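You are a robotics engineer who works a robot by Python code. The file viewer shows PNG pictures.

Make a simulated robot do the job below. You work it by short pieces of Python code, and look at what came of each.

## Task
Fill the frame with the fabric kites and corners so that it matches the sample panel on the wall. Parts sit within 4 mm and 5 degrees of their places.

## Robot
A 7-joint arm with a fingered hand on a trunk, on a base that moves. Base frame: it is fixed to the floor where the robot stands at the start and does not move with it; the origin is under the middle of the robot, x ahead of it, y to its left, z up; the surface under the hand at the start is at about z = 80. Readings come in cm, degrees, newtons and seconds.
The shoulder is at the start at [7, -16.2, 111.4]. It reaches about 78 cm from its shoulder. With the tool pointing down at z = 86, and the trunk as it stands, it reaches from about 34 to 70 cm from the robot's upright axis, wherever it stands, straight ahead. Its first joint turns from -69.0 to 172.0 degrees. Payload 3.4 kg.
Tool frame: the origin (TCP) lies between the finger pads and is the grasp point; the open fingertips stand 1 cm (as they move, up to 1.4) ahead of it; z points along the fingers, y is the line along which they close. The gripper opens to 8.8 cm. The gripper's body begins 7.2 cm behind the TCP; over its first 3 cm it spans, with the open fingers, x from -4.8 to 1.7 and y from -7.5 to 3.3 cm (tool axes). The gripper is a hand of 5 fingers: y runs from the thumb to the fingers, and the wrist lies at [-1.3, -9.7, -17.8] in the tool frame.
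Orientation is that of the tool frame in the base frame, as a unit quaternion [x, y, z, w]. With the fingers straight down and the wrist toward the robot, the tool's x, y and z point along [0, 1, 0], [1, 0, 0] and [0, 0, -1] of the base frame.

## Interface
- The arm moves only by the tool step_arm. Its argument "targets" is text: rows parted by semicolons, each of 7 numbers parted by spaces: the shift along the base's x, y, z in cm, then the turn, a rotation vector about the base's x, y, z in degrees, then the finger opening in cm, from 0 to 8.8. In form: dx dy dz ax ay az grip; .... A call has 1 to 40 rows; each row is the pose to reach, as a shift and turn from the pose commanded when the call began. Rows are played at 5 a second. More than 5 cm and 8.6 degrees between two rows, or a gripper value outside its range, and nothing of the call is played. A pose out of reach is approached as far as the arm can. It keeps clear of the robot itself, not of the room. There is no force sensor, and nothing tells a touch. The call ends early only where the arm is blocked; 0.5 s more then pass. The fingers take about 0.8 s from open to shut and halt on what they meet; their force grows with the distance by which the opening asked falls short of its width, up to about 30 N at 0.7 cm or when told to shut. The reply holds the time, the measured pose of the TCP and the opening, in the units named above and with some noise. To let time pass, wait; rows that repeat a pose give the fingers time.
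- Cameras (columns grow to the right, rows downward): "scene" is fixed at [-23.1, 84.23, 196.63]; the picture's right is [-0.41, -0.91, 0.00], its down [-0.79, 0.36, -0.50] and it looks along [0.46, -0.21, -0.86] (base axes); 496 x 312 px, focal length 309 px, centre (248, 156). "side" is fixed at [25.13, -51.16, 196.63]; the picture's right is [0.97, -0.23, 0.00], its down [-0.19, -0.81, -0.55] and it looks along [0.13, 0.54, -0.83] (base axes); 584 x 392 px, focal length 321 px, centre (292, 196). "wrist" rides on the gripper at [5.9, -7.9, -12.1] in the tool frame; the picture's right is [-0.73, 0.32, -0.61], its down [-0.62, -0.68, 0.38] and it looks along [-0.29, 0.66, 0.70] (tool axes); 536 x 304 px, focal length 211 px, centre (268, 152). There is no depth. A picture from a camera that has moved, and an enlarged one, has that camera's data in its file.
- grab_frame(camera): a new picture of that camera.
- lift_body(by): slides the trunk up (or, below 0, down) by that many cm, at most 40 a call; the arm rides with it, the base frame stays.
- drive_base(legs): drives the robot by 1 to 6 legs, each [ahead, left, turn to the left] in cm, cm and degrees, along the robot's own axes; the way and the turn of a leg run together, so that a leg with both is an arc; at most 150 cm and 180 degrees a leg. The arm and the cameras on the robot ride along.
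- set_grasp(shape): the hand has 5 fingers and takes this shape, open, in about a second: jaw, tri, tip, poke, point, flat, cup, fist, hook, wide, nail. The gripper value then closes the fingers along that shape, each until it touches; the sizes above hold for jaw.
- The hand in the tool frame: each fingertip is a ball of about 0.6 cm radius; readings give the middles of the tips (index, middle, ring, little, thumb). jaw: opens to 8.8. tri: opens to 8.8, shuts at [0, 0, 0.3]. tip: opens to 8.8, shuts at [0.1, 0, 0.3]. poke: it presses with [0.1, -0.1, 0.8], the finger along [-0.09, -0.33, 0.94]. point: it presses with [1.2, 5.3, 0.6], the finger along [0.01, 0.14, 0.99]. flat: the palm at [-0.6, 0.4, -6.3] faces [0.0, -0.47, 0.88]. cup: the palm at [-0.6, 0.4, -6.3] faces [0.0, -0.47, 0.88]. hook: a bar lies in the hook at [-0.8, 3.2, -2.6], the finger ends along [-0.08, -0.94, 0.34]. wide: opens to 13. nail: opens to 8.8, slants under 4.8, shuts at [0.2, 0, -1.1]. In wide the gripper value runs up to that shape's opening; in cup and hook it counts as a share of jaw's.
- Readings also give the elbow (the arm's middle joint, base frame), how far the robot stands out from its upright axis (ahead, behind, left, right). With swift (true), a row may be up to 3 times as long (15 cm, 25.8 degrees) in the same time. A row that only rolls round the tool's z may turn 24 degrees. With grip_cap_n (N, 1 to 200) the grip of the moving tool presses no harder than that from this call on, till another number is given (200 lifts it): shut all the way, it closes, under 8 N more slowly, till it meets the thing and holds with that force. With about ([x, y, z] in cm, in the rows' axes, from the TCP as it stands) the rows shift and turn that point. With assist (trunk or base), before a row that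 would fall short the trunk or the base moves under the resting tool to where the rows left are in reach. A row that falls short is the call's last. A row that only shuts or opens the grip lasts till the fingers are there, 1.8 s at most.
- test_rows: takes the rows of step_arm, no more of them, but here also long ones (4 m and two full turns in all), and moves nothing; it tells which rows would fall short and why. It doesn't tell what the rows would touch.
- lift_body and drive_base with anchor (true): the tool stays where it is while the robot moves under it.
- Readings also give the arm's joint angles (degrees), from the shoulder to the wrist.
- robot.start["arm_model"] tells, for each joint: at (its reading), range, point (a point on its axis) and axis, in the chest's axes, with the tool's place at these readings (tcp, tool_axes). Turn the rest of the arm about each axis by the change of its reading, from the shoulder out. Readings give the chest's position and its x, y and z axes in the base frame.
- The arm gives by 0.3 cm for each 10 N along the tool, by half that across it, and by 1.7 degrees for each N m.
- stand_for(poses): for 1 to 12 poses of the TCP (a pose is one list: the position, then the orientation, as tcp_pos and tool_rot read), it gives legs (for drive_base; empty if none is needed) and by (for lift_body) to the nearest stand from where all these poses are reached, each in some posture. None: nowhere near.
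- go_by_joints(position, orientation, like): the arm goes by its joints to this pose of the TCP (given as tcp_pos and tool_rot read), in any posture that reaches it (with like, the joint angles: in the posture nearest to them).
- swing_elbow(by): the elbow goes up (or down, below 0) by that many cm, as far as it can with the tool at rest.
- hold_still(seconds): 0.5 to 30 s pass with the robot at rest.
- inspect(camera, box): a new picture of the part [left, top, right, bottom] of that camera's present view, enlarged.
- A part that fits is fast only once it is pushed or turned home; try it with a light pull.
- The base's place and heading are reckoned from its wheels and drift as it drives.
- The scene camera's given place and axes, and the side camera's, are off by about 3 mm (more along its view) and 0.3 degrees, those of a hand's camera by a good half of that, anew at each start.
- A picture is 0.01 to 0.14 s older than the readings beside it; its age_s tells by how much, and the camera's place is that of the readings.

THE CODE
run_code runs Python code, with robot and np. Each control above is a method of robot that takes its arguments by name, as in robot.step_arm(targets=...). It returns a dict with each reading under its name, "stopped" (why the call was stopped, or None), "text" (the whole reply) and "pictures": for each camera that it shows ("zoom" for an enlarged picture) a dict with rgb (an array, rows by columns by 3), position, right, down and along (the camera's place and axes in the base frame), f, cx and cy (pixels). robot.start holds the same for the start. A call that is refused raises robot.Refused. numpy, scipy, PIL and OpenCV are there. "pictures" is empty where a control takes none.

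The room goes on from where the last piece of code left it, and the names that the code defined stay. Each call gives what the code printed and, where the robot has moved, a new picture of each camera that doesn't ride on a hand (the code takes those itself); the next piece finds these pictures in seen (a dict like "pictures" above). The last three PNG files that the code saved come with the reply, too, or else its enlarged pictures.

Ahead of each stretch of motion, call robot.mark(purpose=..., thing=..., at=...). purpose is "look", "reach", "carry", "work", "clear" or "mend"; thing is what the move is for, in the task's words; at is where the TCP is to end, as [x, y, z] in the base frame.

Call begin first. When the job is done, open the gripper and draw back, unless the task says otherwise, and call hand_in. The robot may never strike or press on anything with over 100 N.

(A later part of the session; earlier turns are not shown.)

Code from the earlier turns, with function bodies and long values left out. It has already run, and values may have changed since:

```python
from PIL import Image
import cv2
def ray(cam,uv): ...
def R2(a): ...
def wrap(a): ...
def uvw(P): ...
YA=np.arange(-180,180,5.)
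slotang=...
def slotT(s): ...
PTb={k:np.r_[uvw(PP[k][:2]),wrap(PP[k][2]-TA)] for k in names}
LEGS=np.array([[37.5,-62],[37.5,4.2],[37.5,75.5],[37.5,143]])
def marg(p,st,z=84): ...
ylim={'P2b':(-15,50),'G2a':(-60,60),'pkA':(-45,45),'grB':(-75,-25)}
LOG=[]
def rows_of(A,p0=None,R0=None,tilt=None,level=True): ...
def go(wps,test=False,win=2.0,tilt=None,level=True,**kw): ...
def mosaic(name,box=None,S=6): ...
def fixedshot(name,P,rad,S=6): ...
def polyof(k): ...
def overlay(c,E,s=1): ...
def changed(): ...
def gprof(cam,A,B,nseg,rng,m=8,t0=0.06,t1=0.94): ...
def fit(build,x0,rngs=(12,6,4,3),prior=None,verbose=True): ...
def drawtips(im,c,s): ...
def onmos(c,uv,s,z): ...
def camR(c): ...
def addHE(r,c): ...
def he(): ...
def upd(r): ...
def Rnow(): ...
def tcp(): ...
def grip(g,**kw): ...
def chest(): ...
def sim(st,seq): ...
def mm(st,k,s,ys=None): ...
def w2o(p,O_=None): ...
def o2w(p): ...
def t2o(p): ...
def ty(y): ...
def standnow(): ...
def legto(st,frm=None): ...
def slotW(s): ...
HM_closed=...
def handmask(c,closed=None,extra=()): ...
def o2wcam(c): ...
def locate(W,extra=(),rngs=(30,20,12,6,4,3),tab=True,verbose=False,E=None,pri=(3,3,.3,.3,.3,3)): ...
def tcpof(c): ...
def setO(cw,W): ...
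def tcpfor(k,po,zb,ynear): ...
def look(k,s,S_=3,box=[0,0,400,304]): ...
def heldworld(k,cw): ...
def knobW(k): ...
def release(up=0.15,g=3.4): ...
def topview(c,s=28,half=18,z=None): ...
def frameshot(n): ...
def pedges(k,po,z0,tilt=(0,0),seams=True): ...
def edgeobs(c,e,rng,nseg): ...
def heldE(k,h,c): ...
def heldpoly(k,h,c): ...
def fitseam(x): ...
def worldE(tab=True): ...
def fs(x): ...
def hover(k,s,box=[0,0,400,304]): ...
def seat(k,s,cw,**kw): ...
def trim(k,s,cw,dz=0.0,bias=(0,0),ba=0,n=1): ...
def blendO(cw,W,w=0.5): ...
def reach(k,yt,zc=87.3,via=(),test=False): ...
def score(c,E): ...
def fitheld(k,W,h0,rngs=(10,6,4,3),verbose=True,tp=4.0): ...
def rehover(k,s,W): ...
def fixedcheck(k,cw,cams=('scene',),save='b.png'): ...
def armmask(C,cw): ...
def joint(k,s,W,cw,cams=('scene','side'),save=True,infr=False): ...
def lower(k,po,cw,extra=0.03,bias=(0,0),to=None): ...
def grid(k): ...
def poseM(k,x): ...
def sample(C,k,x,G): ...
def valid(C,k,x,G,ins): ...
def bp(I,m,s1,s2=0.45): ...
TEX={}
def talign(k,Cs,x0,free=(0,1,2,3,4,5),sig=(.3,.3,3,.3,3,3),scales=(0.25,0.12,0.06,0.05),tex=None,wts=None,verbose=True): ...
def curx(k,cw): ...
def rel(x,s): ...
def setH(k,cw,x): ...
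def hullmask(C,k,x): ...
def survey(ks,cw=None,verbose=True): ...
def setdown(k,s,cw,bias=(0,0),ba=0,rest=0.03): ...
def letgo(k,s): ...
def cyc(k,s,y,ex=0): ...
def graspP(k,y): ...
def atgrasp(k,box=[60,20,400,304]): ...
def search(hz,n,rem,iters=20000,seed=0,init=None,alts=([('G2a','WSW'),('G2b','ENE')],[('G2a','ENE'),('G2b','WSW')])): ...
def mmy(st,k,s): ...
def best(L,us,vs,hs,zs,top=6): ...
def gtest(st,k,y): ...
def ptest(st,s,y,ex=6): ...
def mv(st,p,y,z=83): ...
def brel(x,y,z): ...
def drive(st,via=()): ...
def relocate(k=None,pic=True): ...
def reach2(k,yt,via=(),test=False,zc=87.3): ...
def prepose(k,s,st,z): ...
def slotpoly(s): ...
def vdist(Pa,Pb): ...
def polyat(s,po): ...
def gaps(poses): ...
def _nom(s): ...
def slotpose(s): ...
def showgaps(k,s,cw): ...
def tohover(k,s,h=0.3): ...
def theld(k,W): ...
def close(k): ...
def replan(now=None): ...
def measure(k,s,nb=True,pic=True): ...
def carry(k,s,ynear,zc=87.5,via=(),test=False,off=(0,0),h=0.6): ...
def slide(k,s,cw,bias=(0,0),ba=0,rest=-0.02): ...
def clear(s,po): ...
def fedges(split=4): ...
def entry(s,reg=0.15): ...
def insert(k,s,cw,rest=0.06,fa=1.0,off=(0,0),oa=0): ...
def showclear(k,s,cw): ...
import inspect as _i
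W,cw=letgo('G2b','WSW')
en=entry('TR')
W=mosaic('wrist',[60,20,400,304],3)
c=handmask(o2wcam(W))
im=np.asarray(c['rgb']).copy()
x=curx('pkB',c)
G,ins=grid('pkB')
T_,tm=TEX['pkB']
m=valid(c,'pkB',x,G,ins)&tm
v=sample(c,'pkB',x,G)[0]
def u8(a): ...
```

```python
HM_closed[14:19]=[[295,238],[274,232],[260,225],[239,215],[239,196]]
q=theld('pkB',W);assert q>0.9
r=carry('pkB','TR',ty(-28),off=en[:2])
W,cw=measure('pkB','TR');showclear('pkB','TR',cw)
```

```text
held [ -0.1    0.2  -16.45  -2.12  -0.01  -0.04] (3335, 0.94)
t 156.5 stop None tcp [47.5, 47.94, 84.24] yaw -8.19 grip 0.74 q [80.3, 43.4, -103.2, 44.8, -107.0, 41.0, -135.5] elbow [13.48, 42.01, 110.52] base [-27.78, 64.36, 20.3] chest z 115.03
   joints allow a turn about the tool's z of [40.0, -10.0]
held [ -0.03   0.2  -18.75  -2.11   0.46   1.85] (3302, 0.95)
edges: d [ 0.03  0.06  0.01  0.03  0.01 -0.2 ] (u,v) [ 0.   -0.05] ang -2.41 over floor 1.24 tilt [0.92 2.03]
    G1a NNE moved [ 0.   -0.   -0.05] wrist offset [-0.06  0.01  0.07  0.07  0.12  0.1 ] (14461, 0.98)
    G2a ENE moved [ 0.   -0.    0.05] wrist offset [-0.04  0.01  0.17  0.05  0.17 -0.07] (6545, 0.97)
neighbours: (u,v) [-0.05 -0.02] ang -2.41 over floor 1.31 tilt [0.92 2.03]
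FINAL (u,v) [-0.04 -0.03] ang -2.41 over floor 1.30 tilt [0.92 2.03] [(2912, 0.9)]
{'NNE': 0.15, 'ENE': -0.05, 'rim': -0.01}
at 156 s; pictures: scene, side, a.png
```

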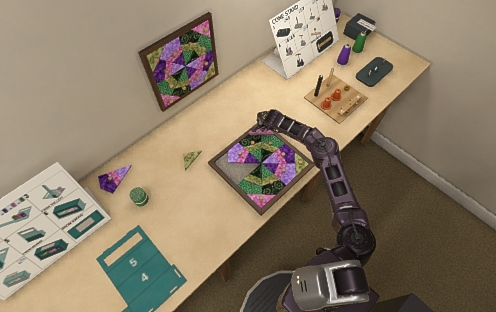

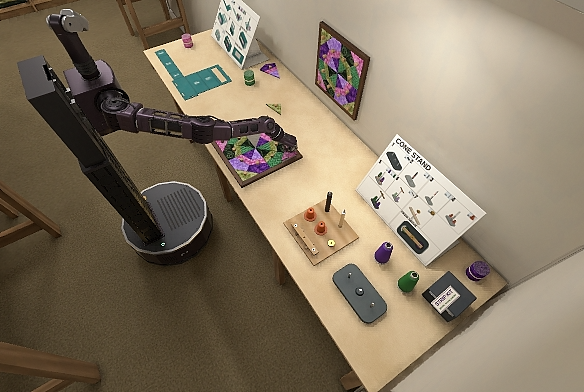

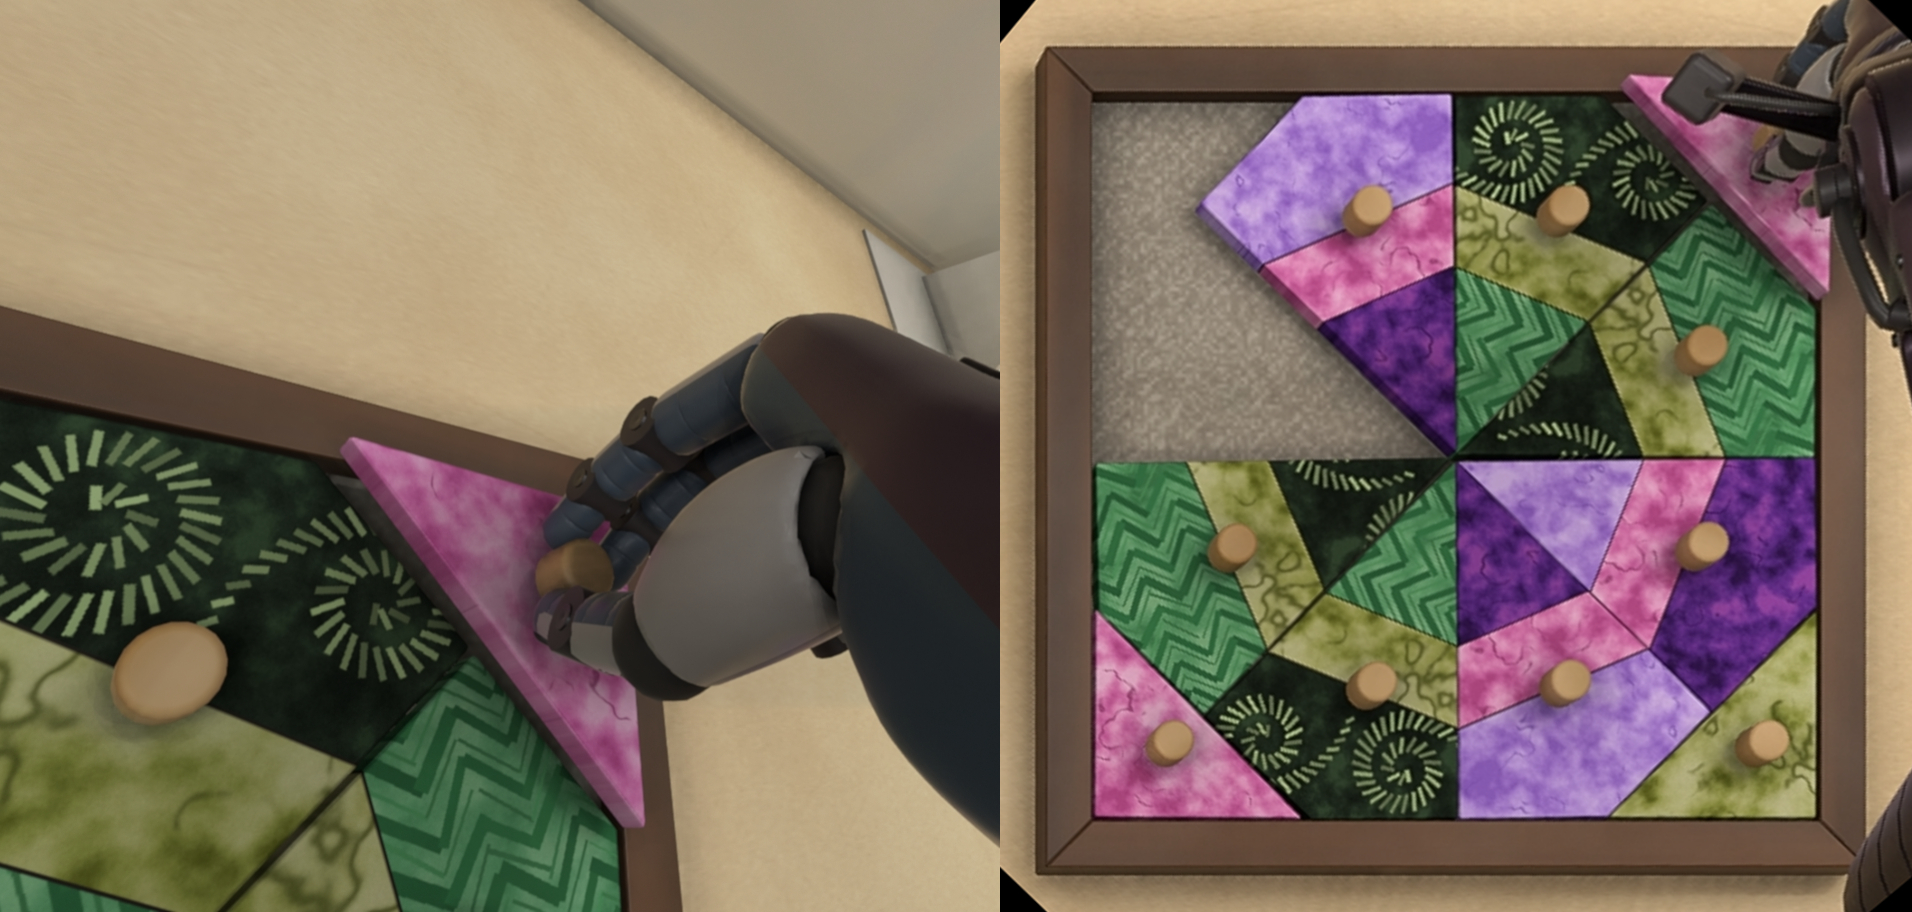

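```python
trim('pkB','TR',cw,dz=-0.15,bias=en[:2]*0.7,n=3)
W,cw=measure('pkB','TR');showclear('pkB','TR',cw)
```

```text
t 157.3 stop None tcp [47.44, 48.01, 84.09] yaw -5.84 grip 0.74 q [79.7, 43.2, -102.5, 43.8, -105.3, 39.6, -139.5] elbow [13.31, 42.14, 110.13] base [-27.78, 64.36, 20.3] chest z 115.03
   joints allow a turn about the tool's z of [40.0, -10.0]
asked [0.07 0.03] 2.41 moved [ 0.23  0.11 -0.15] 2.41
held [ -0.04   0.2  -18.8   -2.11   0.53   2.34] (3298, 0.95)
edges: d [-0.11  0.01 -0.07  0.02  0.02 -0.14] (u,v) [ 0.11 -0.02] ang 0.01 over floor 1.01 tilt [0.92 2.38]
    G1a NNE moved [-0. -0. -0.] wrist offset [-0.04  0.01 -0.    0.04  0.02  0.07] (14676, 0.98)
    G2a ENE moved [-0. -0.  0.] wrist offset [-0.04  0.01  0.1   0.03  0.11 -0.11] (6274, 0.98)
neighbours: (u,v) [0.08 0.  ] ang 0.01 over floor 1.05 tilt [0.92 2.38]
FINAL (u,v) [ 0.09 -0.01] ang 0.02 over floor 1.05 tilt [0.92 2.38] [(2893, 0.89)]
{'NNE': 0.22, 'ENE': 0.22, 'rim': 0.09}
at 157 s; pictures: scene, side, a.png
```

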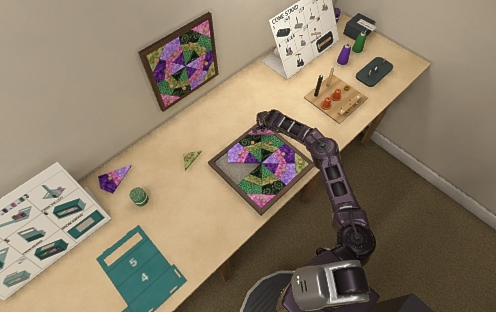

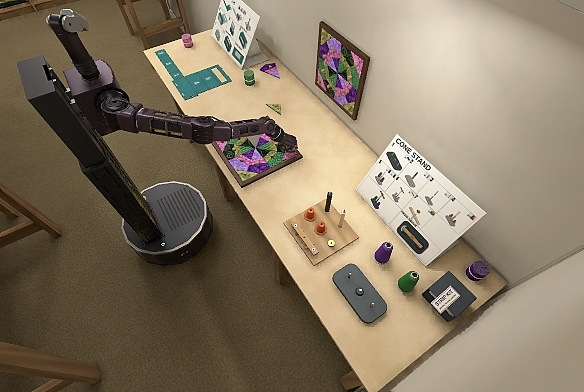

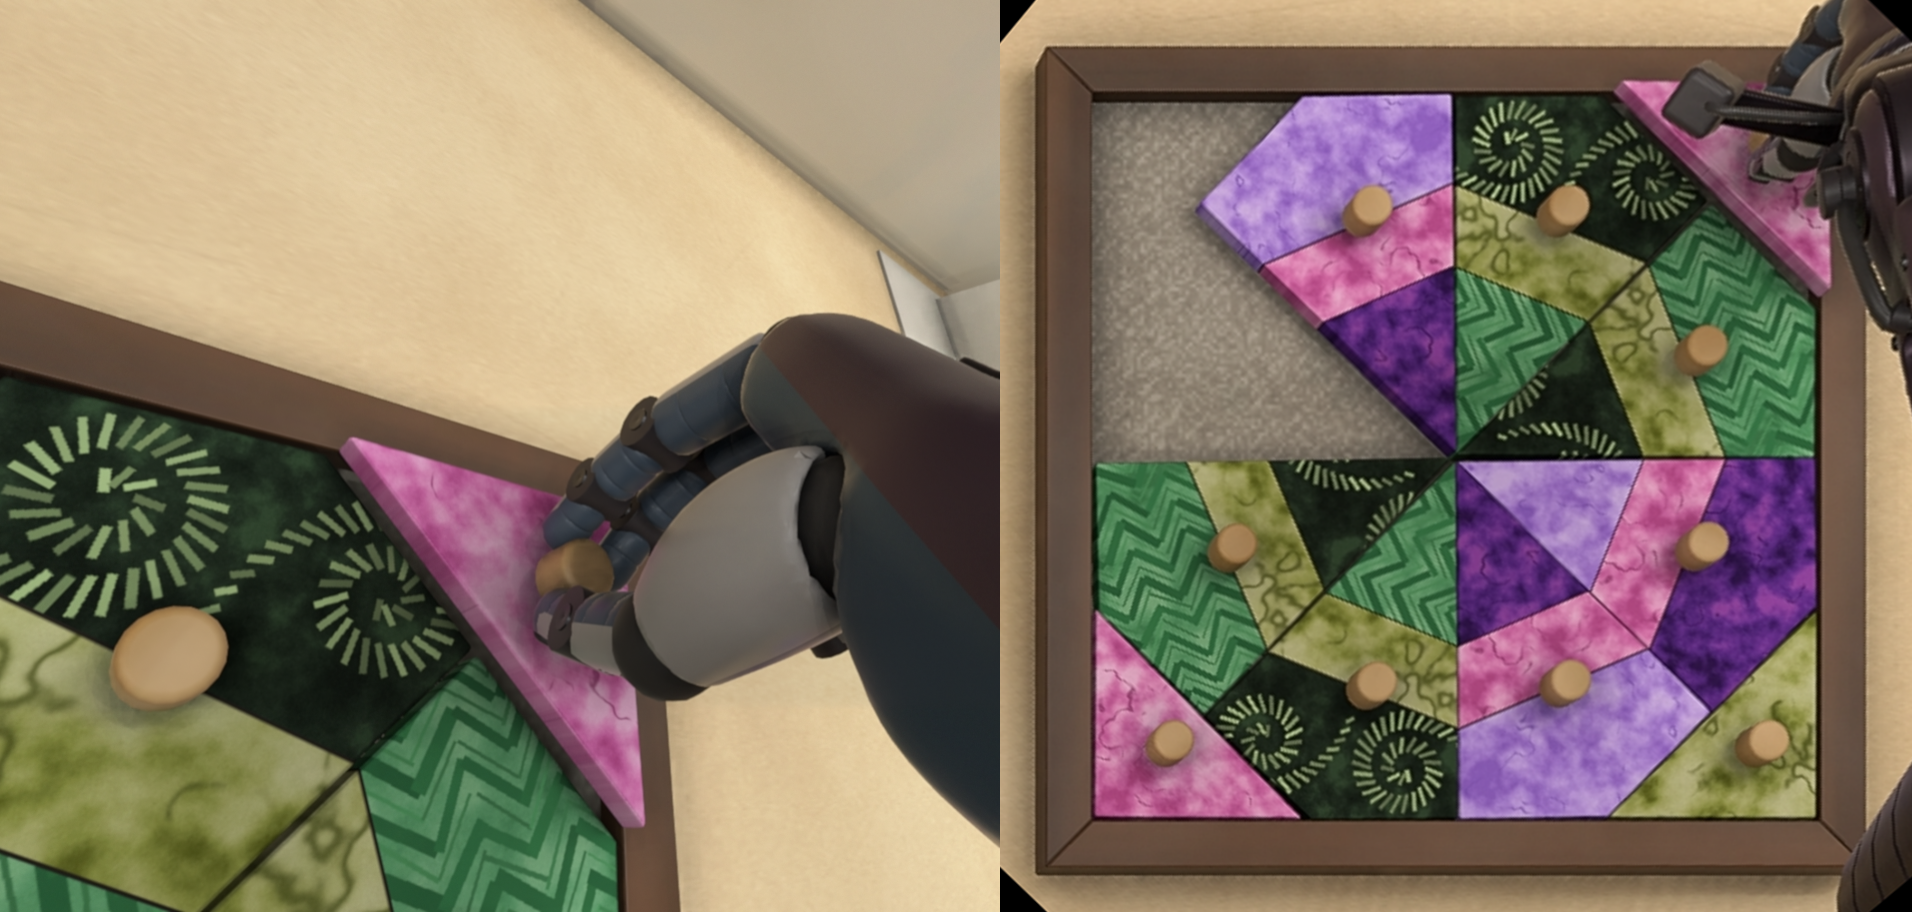

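```python
insert('pkB','TR',cw,rest=0.0,off=(0.01,-0.02),oa=0)
W,cw=measure('pkB','TR');showclear('pkB','TR',cw)
```

```text
corr [-0.07 -0.04] -0.02 -1.05
t 158.8 stop None tcp [47.48, 47.99, 83.2] yaw -5.84 grip 0.61 q [78.5, 42.6, -102.4, 42.6, -105.1, 38.5, -139.9] elbow [13.32, 42.35, 109.24] base [-27.78, 64.36, 20.3] chest z 115.03
   joints allow a turn about the tool's z of [40.0, -10.0]
held [ -0.04   0.2  -18.75  -2.13   0.5    1.14] (3329, 0.95)
edges: d [ 0.09  0.21 -0.02  0.03  0.   -0.19] (u,v) [ 0.07 -0.1 ] ang -0.02 over floor -0.01 tilt [0.56 1.24]
    G1a NNE moved [-0. -0.  0.] wrist offset [-0.13  0.04  0.08  0.13  0.17  0.06] (14419, 0.98)
    G2a ENE moved [0.   0.   0.01] wrist offset [-0.11  0.04  0.18  0.1   0.23  0.  ] (6099, 0.99)
neighbours: (u,v) [-0.03 -0.02] ang -0.02 over floor 0.12 tilt [0.56 1.24]
FINAL (u,v) [-0.02 -0.03] ang -0.01 over floor 0.11 tilt [0.56 1.24] [(2750, 0.9)]
{'NNE': 0.16, 'ENE': 0.16, 'rim': 0.14}
at 159 s; pictures: scene, side, a.png
```

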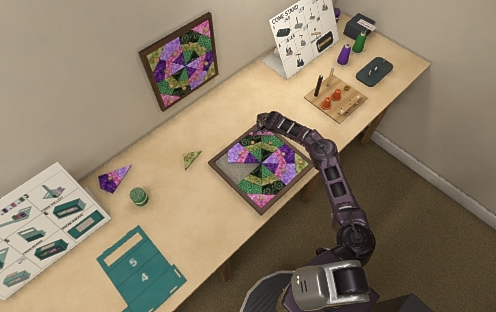

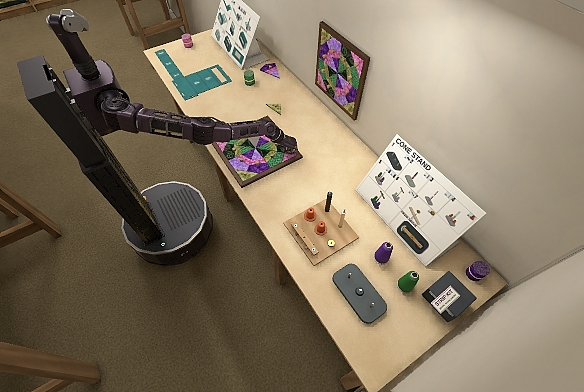

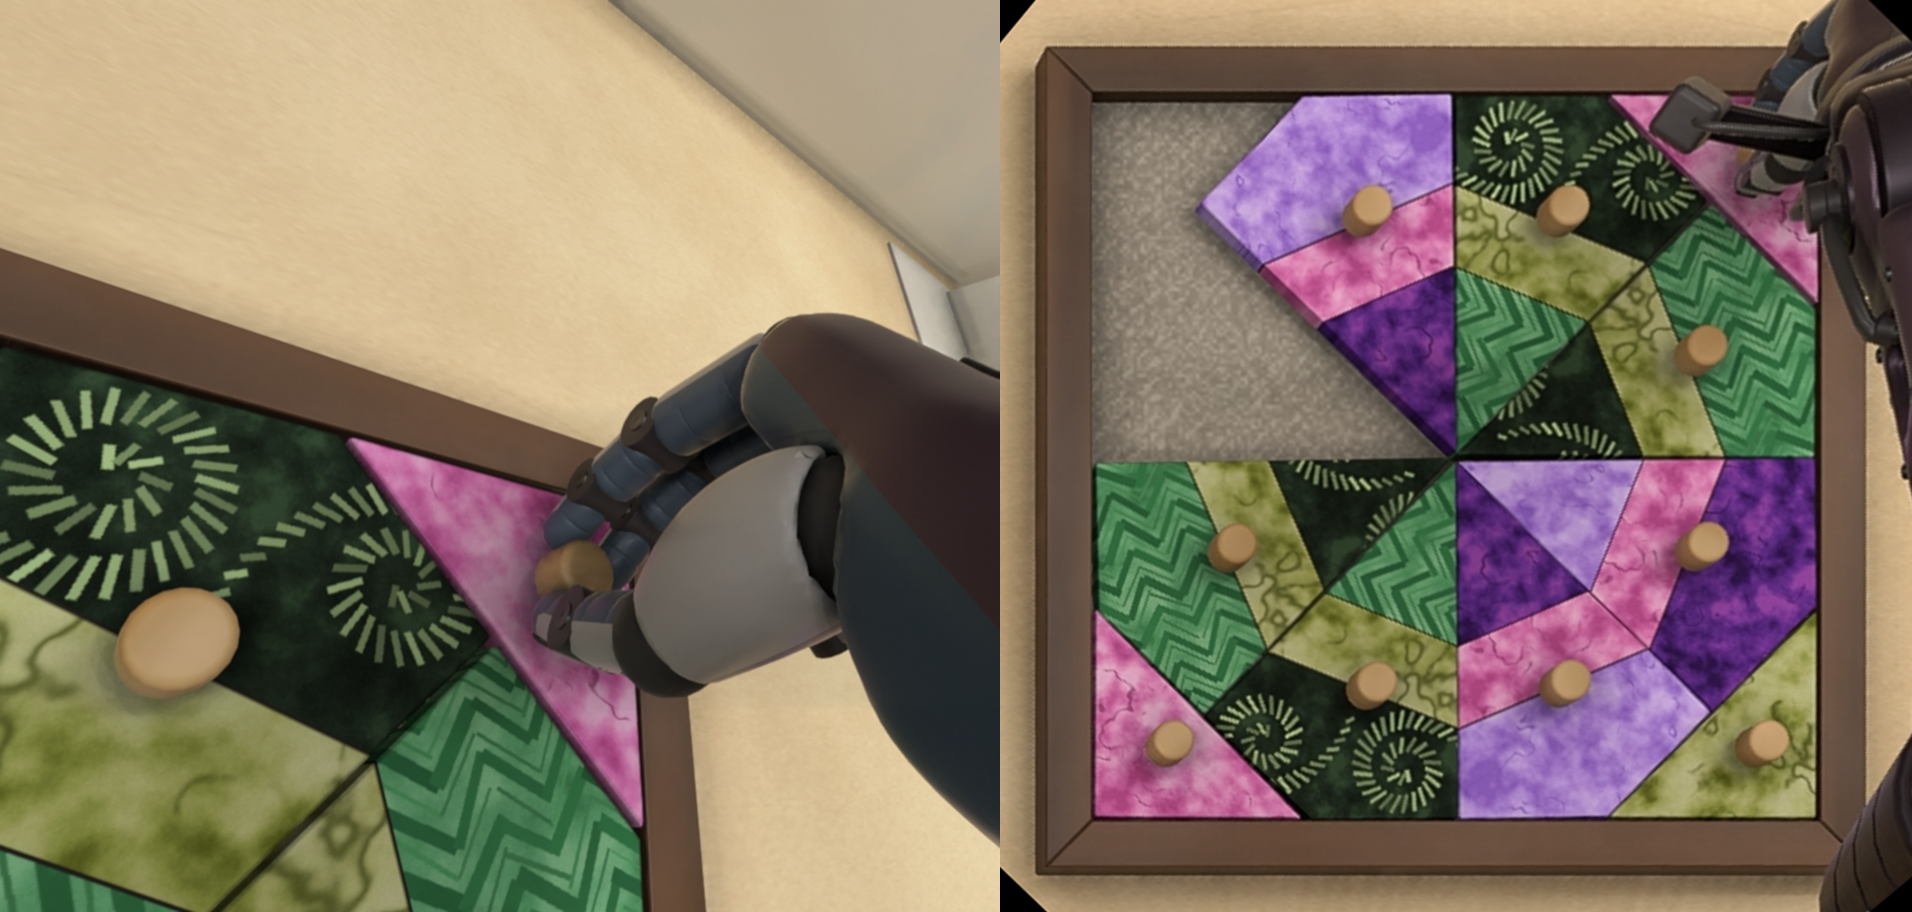

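```python
r=upd(robot.step_arm(targets='0 0 -0.12 0 0 0 0'))
W,cw=letgo('pkB','TR');blendO(cw,W)
```

```text
t 161.0 stop None tcp [47.42, 48.08, 82.94] yaw -5.84 grip 3.4 q [78.2, 42.4, -102.4, 42.3, -105.1, 38.3, -139.9] elbow [13.18, 42.36, 109.44] base [-27.78, 64.36, 20.3] chest z 115.03
   joints allow a turn about the tool's z of [40.0, -10.0]
held [  0.02   0.19 -19.24  -2.09  -0.59   0.19] (2624, 0.94)
edges: d [-0.08  0.22  0.18  0.01  0.   -0.18] (u,v) [0.05 0.01] ang -0.49 over floor -0.06 tilt [-0.58  0.42]
    G1a NNE moved [-0. -0.  0.] wrist offset [-0.02 -0.03  0.06  0.01  0.14  0.04] (14317, 0.98)
    G2a ENE moved [0. 0. 0.] wrist offset [ 0.   -0.04  0.17 -0.01  0.2  -0.  ] (5813, 0.99)
neighbours: (u,v) [ 0.03 -0.02] ang -0.49 over floor -0.05 tilt [-0.58  0.42]
FINAL (u,v) [ 0.03 -0.02] ang -0.49 over floor -0.05 tilt [-0.58  0.42] [(3037, 0.81)]
O [0.38 1.34] 1.16 dz -0.24
at 161 s; pictures: scene, side, a.png
```

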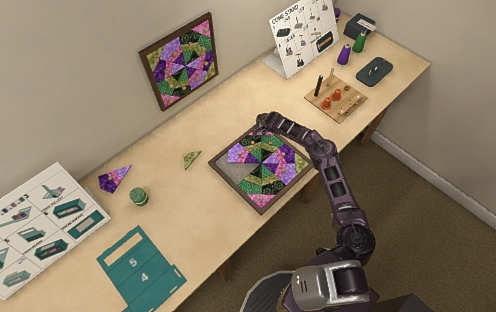

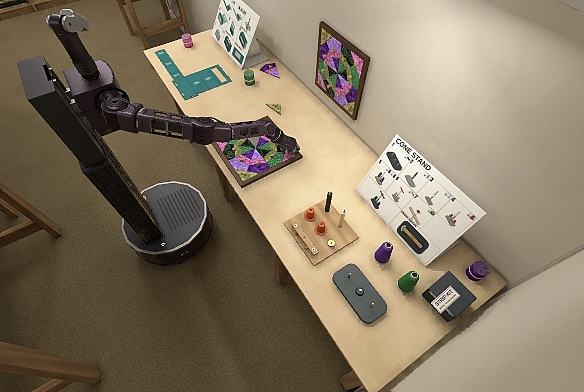

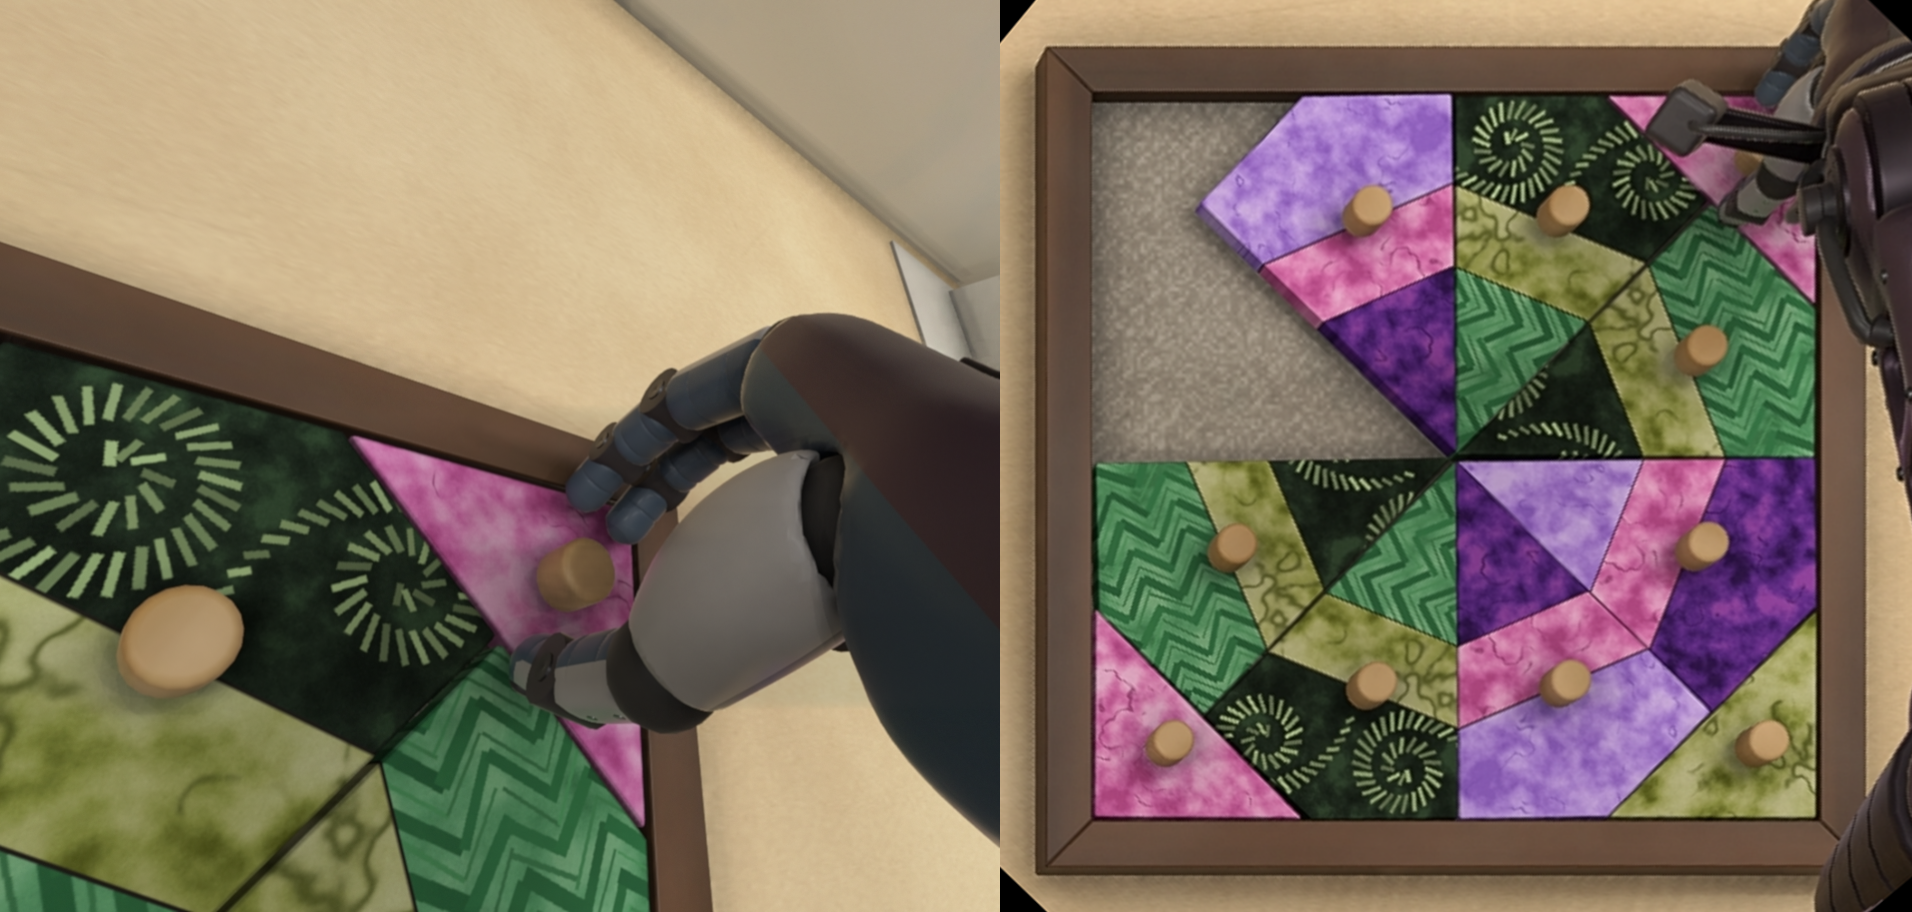

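```python
print(PTb['P2b'],wrap(slotang['WNW']-PTb['P2b'][2]),PTb['grA'],wrap(slotang['TL']-PTb['grA'][2]),ylim)
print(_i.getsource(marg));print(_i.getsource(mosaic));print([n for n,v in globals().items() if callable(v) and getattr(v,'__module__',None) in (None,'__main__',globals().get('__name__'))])
A1=mosaic('scene',[0,130,200,312],5);A2=mosaic('side',[190,0,320,130],6)
Image.fromarray(np.asarray(A1['rgb'])).save('a.png');Image.fromarray(np.asarray(A2['rgb'])).save('b.png')
```

```text
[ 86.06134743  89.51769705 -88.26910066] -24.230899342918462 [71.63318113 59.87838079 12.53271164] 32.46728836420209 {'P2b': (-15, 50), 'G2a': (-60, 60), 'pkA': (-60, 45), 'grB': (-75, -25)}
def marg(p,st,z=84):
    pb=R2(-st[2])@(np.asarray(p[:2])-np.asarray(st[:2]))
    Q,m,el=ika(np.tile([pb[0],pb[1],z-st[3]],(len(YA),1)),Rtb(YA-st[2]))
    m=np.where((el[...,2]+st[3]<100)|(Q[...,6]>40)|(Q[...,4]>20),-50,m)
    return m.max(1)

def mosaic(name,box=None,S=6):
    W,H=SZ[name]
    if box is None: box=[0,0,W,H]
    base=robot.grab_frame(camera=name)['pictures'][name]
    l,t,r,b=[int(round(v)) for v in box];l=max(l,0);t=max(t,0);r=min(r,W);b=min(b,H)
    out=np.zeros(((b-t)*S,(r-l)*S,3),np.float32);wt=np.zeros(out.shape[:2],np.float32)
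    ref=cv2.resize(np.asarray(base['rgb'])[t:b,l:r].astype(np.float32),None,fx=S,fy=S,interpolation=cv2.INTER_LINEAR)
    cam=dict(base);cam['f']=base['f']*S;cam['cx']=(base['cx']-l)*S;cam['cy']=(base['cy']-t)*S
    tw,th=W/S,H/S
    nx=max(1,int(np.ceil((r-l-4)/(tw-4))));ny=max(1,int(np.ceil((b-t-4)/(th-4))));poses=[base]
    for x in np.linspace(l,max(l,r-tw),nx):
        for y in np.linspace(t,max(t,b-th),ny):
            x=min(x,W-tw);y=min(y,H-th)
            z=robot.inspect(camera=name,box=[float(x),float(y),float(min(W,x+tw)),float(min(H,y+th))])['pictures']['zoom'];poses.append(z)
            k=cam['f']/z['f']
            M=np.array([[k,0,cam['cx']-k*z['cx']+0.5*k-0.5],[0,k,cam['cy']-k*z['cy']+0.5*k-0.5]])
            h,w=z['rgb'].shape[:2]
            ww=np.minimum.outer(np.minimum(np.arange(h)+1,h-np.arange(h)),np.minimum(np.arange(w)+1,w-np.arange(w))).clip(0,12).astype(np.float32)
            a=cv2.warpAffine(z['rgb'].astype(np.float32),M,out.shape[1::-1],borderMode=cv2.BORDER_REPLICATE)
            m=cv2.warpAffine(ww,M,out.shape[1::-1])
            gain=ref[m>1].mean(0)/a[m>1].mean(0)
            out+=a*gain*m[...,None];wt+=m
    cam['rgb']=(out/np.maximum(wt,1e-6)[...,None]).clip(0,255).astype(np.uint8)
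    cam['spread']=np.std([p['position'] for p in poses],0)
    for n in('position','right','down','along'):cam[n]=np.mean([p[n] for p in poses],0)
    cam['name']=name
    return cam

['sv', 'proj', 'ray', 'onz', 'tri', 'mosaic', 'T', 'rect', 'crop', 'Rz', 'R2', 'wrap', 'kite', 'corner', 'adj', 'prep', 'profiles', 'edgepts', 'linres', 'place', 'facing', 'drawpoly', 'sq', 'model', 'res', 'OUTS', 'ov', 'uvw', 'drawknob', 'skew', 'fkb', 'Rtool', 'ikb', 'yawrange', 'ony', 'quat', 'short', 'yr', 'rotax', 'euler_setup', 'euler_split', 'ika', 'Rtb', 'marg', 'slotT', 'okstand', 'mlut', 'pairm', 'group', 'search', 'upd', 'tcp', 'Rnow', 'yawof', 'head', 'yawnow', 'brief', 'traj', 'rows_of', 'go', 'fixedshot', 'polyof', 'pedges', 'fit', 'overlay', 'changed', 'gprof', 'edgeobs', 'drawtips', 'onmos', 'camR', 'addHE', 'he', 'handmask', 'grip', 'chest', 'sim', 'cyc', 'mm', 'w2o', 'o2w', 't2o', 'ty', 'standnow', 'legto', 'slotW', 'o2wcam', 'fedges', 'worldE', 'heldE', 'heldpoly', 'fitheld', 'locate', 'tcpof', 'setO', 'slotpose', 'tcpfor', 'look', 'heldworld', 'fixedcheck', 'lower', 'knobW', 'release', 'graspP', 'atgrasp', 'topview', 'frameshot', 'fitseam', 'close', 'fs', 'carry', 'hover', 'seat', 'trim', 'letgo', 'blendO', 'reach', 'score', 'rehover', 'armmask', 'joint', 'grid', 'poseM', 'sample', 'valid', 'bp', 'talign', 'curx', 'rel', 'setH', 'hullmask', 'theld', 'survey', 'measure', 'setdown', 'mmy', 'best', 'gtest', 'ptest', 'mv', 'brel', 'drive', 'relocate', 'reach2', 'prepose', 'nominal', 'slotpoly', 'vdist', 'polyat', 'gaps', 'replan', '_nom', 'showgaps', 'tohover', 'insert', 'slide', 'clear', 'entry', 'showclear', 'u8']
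at 161 s; pictures: a.png, b.png
```

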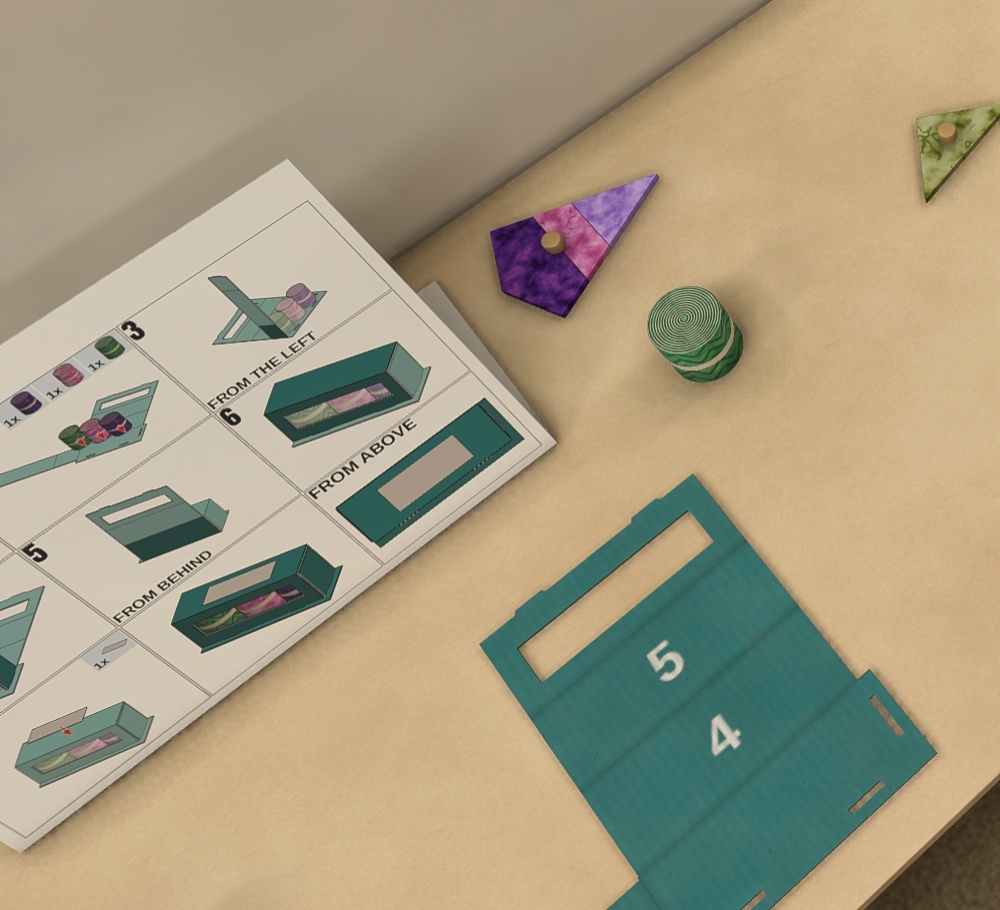

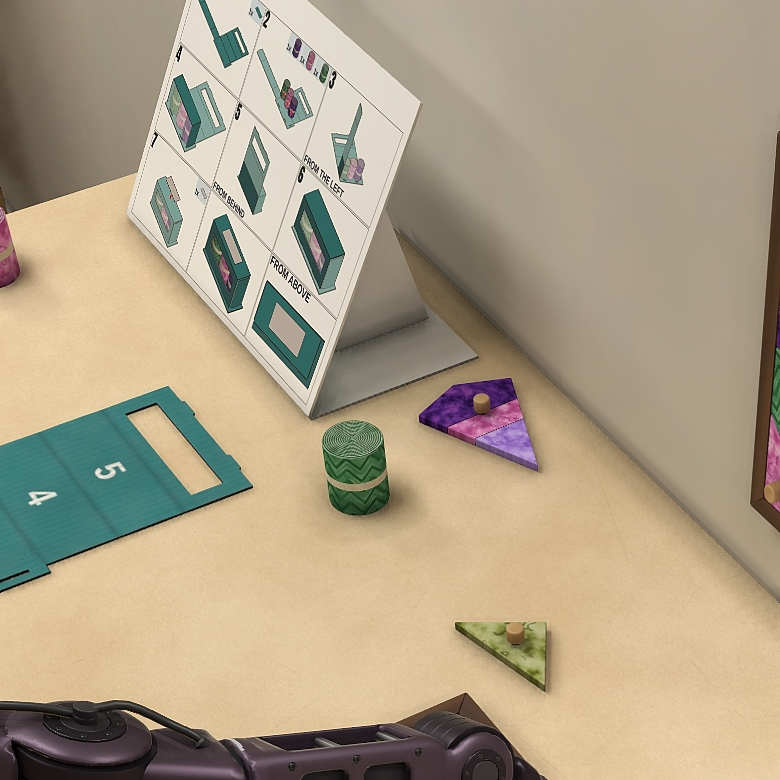

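```python
def tr(p,q):
    o1,d1=np.array(A1['position']),ray(A1,p) if ray.__code__.co_argcount==2 else ray(A1,*p)
    o2,d2=np.array(A2['position']),ray(A2,q) if ray.__code__.co_argcount==2 else ray(A2,*q)
    d1=np.array(d1).ravel();d2=np.array(d2).ravel()
    t=np.linalg.lstsq(np.c_[d1,-d2],o2-o1,rcond=None)[0];a=o1+t[0]*d1;b=o2+t[1]*d2
    return np.r_[uvw(((a+b)/2)[:2]),((a+b)/2)[2]].round(1),np.linalg.norm(a-b).round(2)
print('card top',tr((288,159),(420,103)));print('card bottom',tr((557,441),(310,415)));print('foot',tr((437,282),(478,356)));print('knob',tr((552,241),(482,399)));print('roll',tr((684,319),(353,440)))
for su in (16,20,24,28):
  for sv_ in (104,108,112):
    for sa in (-10,0,10):
      st=np.array([su,sv_,sa,114.])
      if np.linalg.norm(LEGS-st[:2],axis=1).min()<33.5:continue
      d=wrap(slotang['WNW']-PTb['P2b'][2]);a=marg(PTb['P2b'],st,83);b=np.roll(marg(slotT('WNW'),st),-int(round(d/5)));m=np.minimum(a,b)
      print(st[:3],{int(y):int(v) for y,v in zip(YA,m) if y in(-15,-5,5,15,25,35)},mmy(st,'grA','TL'))
```

```text
card top (array([ 85.8,  98.2, 107.5]), np.float64(0.47))
card bottom (array([71., 98., 82.]), np.float64(0.53))
foot (array([89.8, 98. , 81.6]), np.float64(0.61))
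knob (array([85.2, 89.2, 83.5]), np.float64(0.58))
roll (array([69.6, 85.3, 87.4]), np.float64(0.36))
[ 16. 104. -10.] {-15: -3, -5: -2, 5: -5, 15: -22, 25: -38, 35: -50} (31, -55)
[ 16. 104.   0.] {-15: 10, -5: 11, 5: 8, 15: -12, 25: -32, 35: -50} (35, -60)
[ 16. 104.  10.] {-15: 20, -5: 11, 5: 0, 15: -19, 25: -38, 35: -50} (27, -65)
[ 16. 108. -10.] {-15: -3, -5: -2, 5: -11, 15: -28, 25: -43, 35: -50} (21, -55)
[ 16. 108.   0.] {-15: 10, -5: 10, 5: -4, 15: -26, 25: -44, 35: -50} (30, -60)
[ 16. 108.  10.] {-15: 17, -5: 5, 5: -11, 15: -32, 25: -48, 35: -50} (30, -75)
[ 16. 112. -10.] {-15: -3, -5: -4, 5: -17, 15: -36, 25: -50, 35: -50} (11, -60)
[ 16. 112.   0.] {-15: 9, -5: 2, 5: -20, 15: -39, 25: -50, 35: -50} (19, -65)
[ 16. 112.  10.] {-15: 10, -5: -5, 5: -26, 15: -45, 25: -50, 35: -50} (22, -75)
[ 20. 108. -10.] {-15: 16, -5: 16, 5: 0, 15: -24, 25: -41, 35: -50} (35, -65)
[ 20. 108.   0.] {-15: 20, -5: 8, 5: -7, 15: -28, 25: -45, 35: -50} (31, -65)
[ 20. 108.  10.] {-15: 11, -5: 2, 5: -15, 15: -35, 25: -50, 35: -50} (24, -75)
[ 20. 112. -10.] {-15: 15, -5: 7, 5: -17, 15: -36, 25: -50, 35: -50} (26, -65)
[ 20. 112.   0.] {-15: 15, -5: 0, 5: -22, 15: -40, 25: -50, 35: -50} (34, -70)
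[ 20. 112.  10.] {-15: 7, -5: -8, 5: -29, 15: -46, 25: -50, 35: -50} (27, -80)
[ 24. 108. -10.] {-15: 27, -5: 13, 5: -4, 15: -26, 25: -43, 35: -50} (32, -60)
[ 24. 108.   0.] {-15: 16, -5: 4, 5: -11, 15: -32, 25: -48, 35: -50} (25, -70)
[ 24. 108.  10.] {-15: 7, -5: -2, 5: -20, 15: -38, 25: -50, 35: -50} (20, -75)
[ 24. 112. -10.] {-15: 22, -5: 3, 5: -19, 15: -38, 25: -50, 35: -50} (35, -70)
[ 24. 112.   0.] {-15: 10, -5: -4, 5: -25, 15: -43, 25: -50, 35: -50} (28, -75)
[ 24. 112.  10.] {-15: 3, -5: -12, 5: -32, 15: -49, 25: -50, 35: -50} (23, -80)
[ 28. 108. -10.] {-15: 20, -5: 8, 5: -9, 15: -30, 25: -46, 35: -50} (28, -65)
[ 28. 108.   0.] {-15: 11, -5: 0, 5: -17, 15: -36, 25: -50, 35: -50} (21, -70)
[ 28. 108.  10.] {-15: 5, -5: -7, 5: -26, 15: -43, 25: -50, 35: -50} (15, -70)
at 161 s; pictures: none, as the robot has not moved
```

```python
import time;t0=time.time();out=[]
d=wrap(slotang['WNW']-PTb['P2b'][2])
for su in np.arange(4,30,3.):
  for sv_ in np.arange(80,116,3.):
    dl=np.linalg.norm(LEGS-[su,sv_],axis=1).min()
    if dl<33.5 or dl>38:continue
    for sa in range(-20,70,10):
      for z in (110,114,118):
        st=np.array([su,sv_,sa,z]);a=marg(PTb['P2b'],st,82.2)
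        if a[(YA>=5)&(YA<=50)].max()<0:continue
        b=np.roll(marg(slotT('WNW'),st),-int(round(d/5)));m=np.minimum(a,b)
        out.append((st,[int(m[YA==y][0]) for y in(0,5,10,15,20,25)]))
print(time.time()-t0,len(out))
for i in (1,2,3):
    print('yaw',5*i)
    for st,m in sorted(out,key=lambda o:-o[1][i])[:6]:print(st,m,mmy(st,'grA','TL'))
```

```text
3.245197296142578 405
yaw 5
[ 19. 104. -10. 110.] [14, 11, 1, -7, -18, -27] (31, -55)
[ 19. 104. -10. 114.] [10, 9, 4, -8, -20, -30] (34, -60)
[ 25. 107. -20. 118.] [18, 9, -9, -23, -33, -42] (32, -65)
[ 16. 104.   0. 114.] [9, 8, 0, -12, -23, -32] (35, -60)
[ 22. 107. -20. 114.] [10, 8, -6, -18, -28, -37] (35, -60)
[ 13. 101.  10. 110.] [12, 7, 0, -6, -16, -25] (28, -60)
yaw 10
[ 19. 104. -10. 114.] [10, 9, 4, -8, -20, -30] (34, -60)
[ 10.  95.  20. 114.] [3, 3, 2, -4, -21, -32] (26, -55)
[  7.  92.  40. 114.] [6, 6, 1, -4, -12, -26] (13, -75)
[  7.  95.  30. 110.] [2, 2, 1, -9, -26, -34] (13, -75)
[ 10.  95.  20. 110.] [1, 1, 1, 0, -7, -19] (20, -60)
[ 10.  95.  30. 118.] [8, 5, 1, -5, -13, -25] (22, -60)
yaw 15
[ 10.  95.  20. 110.] [1, 1, 1, 0, -7, -19] (20, -60)
[  4.  86.  60. 110.] [-8, -4, -4, -4, -16, -33] (-1, -85)
[  7.  92.  40. 110.] [-5, -5, -1, -4, -10, -18] (3, -65)
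[  7.  92.  40. 114.] [6, 6, 1, -4, -12, -26] (13, -75)
[ 10.  95.  20. 114.] [3, 3, 2, -4, -21, -32] (26, -55)
[ 10.  98.  20. 110.] [6, 6, 0, -4, -12, -23] (20, -65)
at 161 s; pictures: none, as the robot has not moved
```

```python
print({k:v for k,v in LOG[-1].items() if 'stand' in k or 'out' in k or 'ext' in k})
def rng_(st,y):
    ok=[ex for ex in(-8,0,3,6,9,12,15) if sim(st,[(np.array(st[:2])+R2(st[2])@[54,-14],91,y)]+cyc('P2b','WNW',y,ex))=='ok'];return ok
for st in [(19,104,-10,110),(19,104,-10,114),(19,104,-10,112),(21,105.5,-15,112),(21,105.5,-15,114),(17,103,-5,112),(17,103,-5,114),(14,100.5,5,112),(14,100.5,5,114),(23,106.5,-20,114),(23,106.5,-20,116),(12,98,12,112)]:
    st=np.array(st,float);a=marg(PTb['P2b'],st,82.2);b=marg(slotT('WNW'),st,83)
    print(st,np.linalg.norm(LEGS-st[:2],axis=1).min().round(1),'grasp m',a[YA==5].round(),'place m',b[np.isin(YA,(-25,-20,-15,-10))].round(),rng_(st,5))
```

```text
{'text': "t: 156.5\ntcp_pos: [47.5, 47.94, 84.24]\ntool_rot: [0.756, 0.655, -0.001, -0.002]\ngrip_width: 0.74\nshape: tri\nfingertips: [[0.83, 0.82, 0.21], [-0.78, 0.67, 0.42], [-2.04, -0.44, -5.51], [-3.13, -0.37, -5.98], [-0.1, -1.19, 0.18]]\njoint angles: [80.3, 43.4, -103.2, 44.8, -107.0, 41.0, -135.5]\nelbow: [13.48, 42.01, 110.52]\njoints allow a turn about the tool's z of: [40.0, -10.0]\ntrunk travel left (down, up): [-63.1, 30.9]\nrobot x, y, heading: [-27.78, 64.36, 20.3]\nstands out: [68.5, 26.1, 26.1, 47.1]\nchest position: [-27.6, 64.37, 115.03]\nchest axes: [[0.9384, 0.3456, -0.0012], [-0.3456, 0.9384, 0.0021], [0.0018, -0.0016, 1.0]]", "joints allow a turn about the tool's z of": [40.0, -10.0], 'stands out': [68.5, 26.1, 26.1, 47.1]}
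[ 19. 104. -10. 110.] 34.0 grasp m [14.] place m [21. 12.  3. -8.] [-8, 0, 3, 6]
[ 19. 104. -10. 114.] 34.0 grasp m [10.] place m [28. 16.  6. -8.] [-8, 0, 3, 6]
[ 19. 104. -10. 112.] 34.0 grasp m [12.] place m [24. 14.  3. -8.] [-8, 0, 3, 6]
[ 21.  105.5 -15.  112. ] 34.2 grasp m [15.] place m [ 22.  11.  -0. -13.] [-8, 0, 3]
[ 21.  105.5 -15.  114. ] 34.2 grasp m [12.] place m [ 26.  13.   0. -14.] [-8, 0, 3]
[ 17. 103.  -5. 112.] 34.3 grasp m [9.] place m [20. 14.  5. -6.] [-8, 0, 3, 6]
[ 17. 103.  -5. 114.] 34.3 grasp m [7.] place m [23. 16.  5. -6.] [-8, 0, 3, 6]
[ 14.  100.5   5.  112. ] 34.3 grasp m [8.] place m [18. 12.  6. -2.] [-8, 0, 3, 6, 9]
[ 14.  100.5   5.  114. ] 34.3 grasp m [6.] place m [18. 12.  5. -3.] [-8, 0, 3, 6, 9]
[ 23.  106.5 -20.  114. ] 34.2 grasp m [14.] place m [ 22.  11.  -5. -18.] [-8, 0, 3]
[ 23.  106.5 -20.  116. ] 34.2 grasp m [12.] place m [ 26.  11.  -5. -19.] [-8, 0, 3]
[ 12.  98.  12. 112.] 34.0 grasp m [7.] place m [16. 11.  5. -1.] [-8, 0, 3, 6, 9, 12]
at 161 s; pictures: scene, side
```

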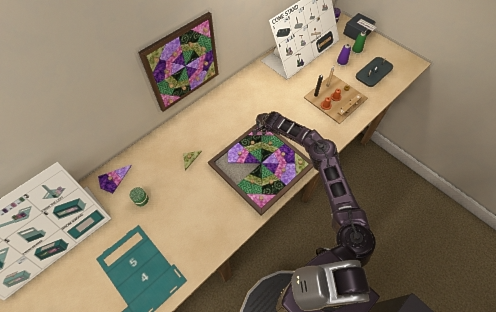

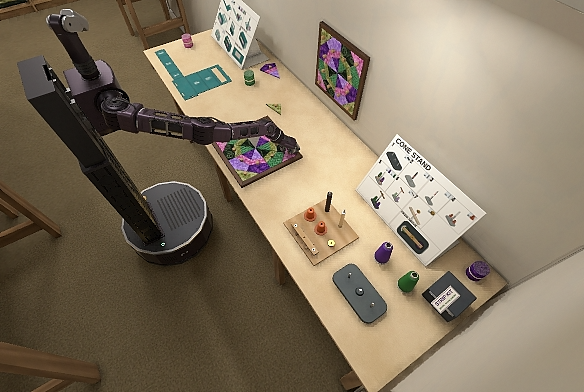

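```python
for st0 in [(14,99.5,8,115),(15,100.3,5,115),(14,99.5,8,112),(16,101.2,2,115)]:
    print(st0,np.linalg.norm(LEGS-st0[:2],axis=1).min().round(1),mmy(np.array(st0,float),'grA','TL'))
    for e in [(0,0,0),(-1.2,0,0),(0,1.2,0),(1,0,0),(0,-1,0),(0,0,-1.5)]:
        st=np.array(st0,float)+np.r_[e,0];a=marg(PTb['P2b'],st,82.2)
        print('   ',e,a[YA==5].round(),rng_(st,5))
```

```text
(14, 99.5, 8, 115) 33.6 (31, -60)
    (0, 0, 0) [8.] [-8, 0, 3, 6, 9]
    (-1.2, 0, 0) [3.] [-8, 0, 3, 6, 9]
    (0, 1.2, 0) [9.] [-8, 0, 3, 6, 9]
    (1, 0, 0) [13.] [-8, 0, 3, 6, 9]
    (0, -1, 0) [8.] [-8, 0, 3, 6, 9, 12]
    (0, 0, -1.5) [6.] [-8, 0, 3, 6, 9, 12]
(15, 100.3, 5, 115) 33.5 (32, -55)
    (0, 0, 0) [9.] [-8, 0, 3, 6, 9]
    (-1.2, 0, 0) [4.] [-8, 0, 3, 6, 9]
    (0, 1.2, 0) [10.] [-8, 0, 3, 6]
    (1, 0, 0) [14.] [-8, 0, 3, 6, 9]
    (0, -1, 0) [9.] [-8, 0, 3, 6, 9, 12]
    (0, 0, -1.5) [7.] [-8, 0, 3, 6, 9]
(14, 99.5, 8, 112) 33.6 (27, -55)
    (0, 0, 0) [12.] [-8, 0, 3, 6, 9]
    (-1.2, 0, 0) [6.] [-8, 0, 3, 6, 9]
    (0, 1.2, 0) [12.] [-8, 0, 3, 6]
    (1, 0, 0) [17.] [-8, 0, 3, 6, 9]
    (0, -1, 0) [12.] [-8, 0, 3, 6, 9, 12]
    (0, 0, -1.5) [10.] [-8, 0, 3, 6, 9]
(16, 101.2, 2, 115) 33.5 (34, -55)
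    (0, 0, 0) [10.] [-8, 0, 3, 6, 9]
    (-1.2, 0, 0) [5.] [-8, 0, 3, 6, 9]
    (0, 1.2, 0) [11.] [-8, 0, 3, 6]
    (1, 0, 0) [15.] [-8, 0, 3, 6, 9]
    (0, -1, 0) [10.] [-8, 0, 3, 6, 9, 12]
    (0, 0, -1.5) [8.] [-8, 0, 3, 6, 9]
at 161 s; pictures: scene, side
```

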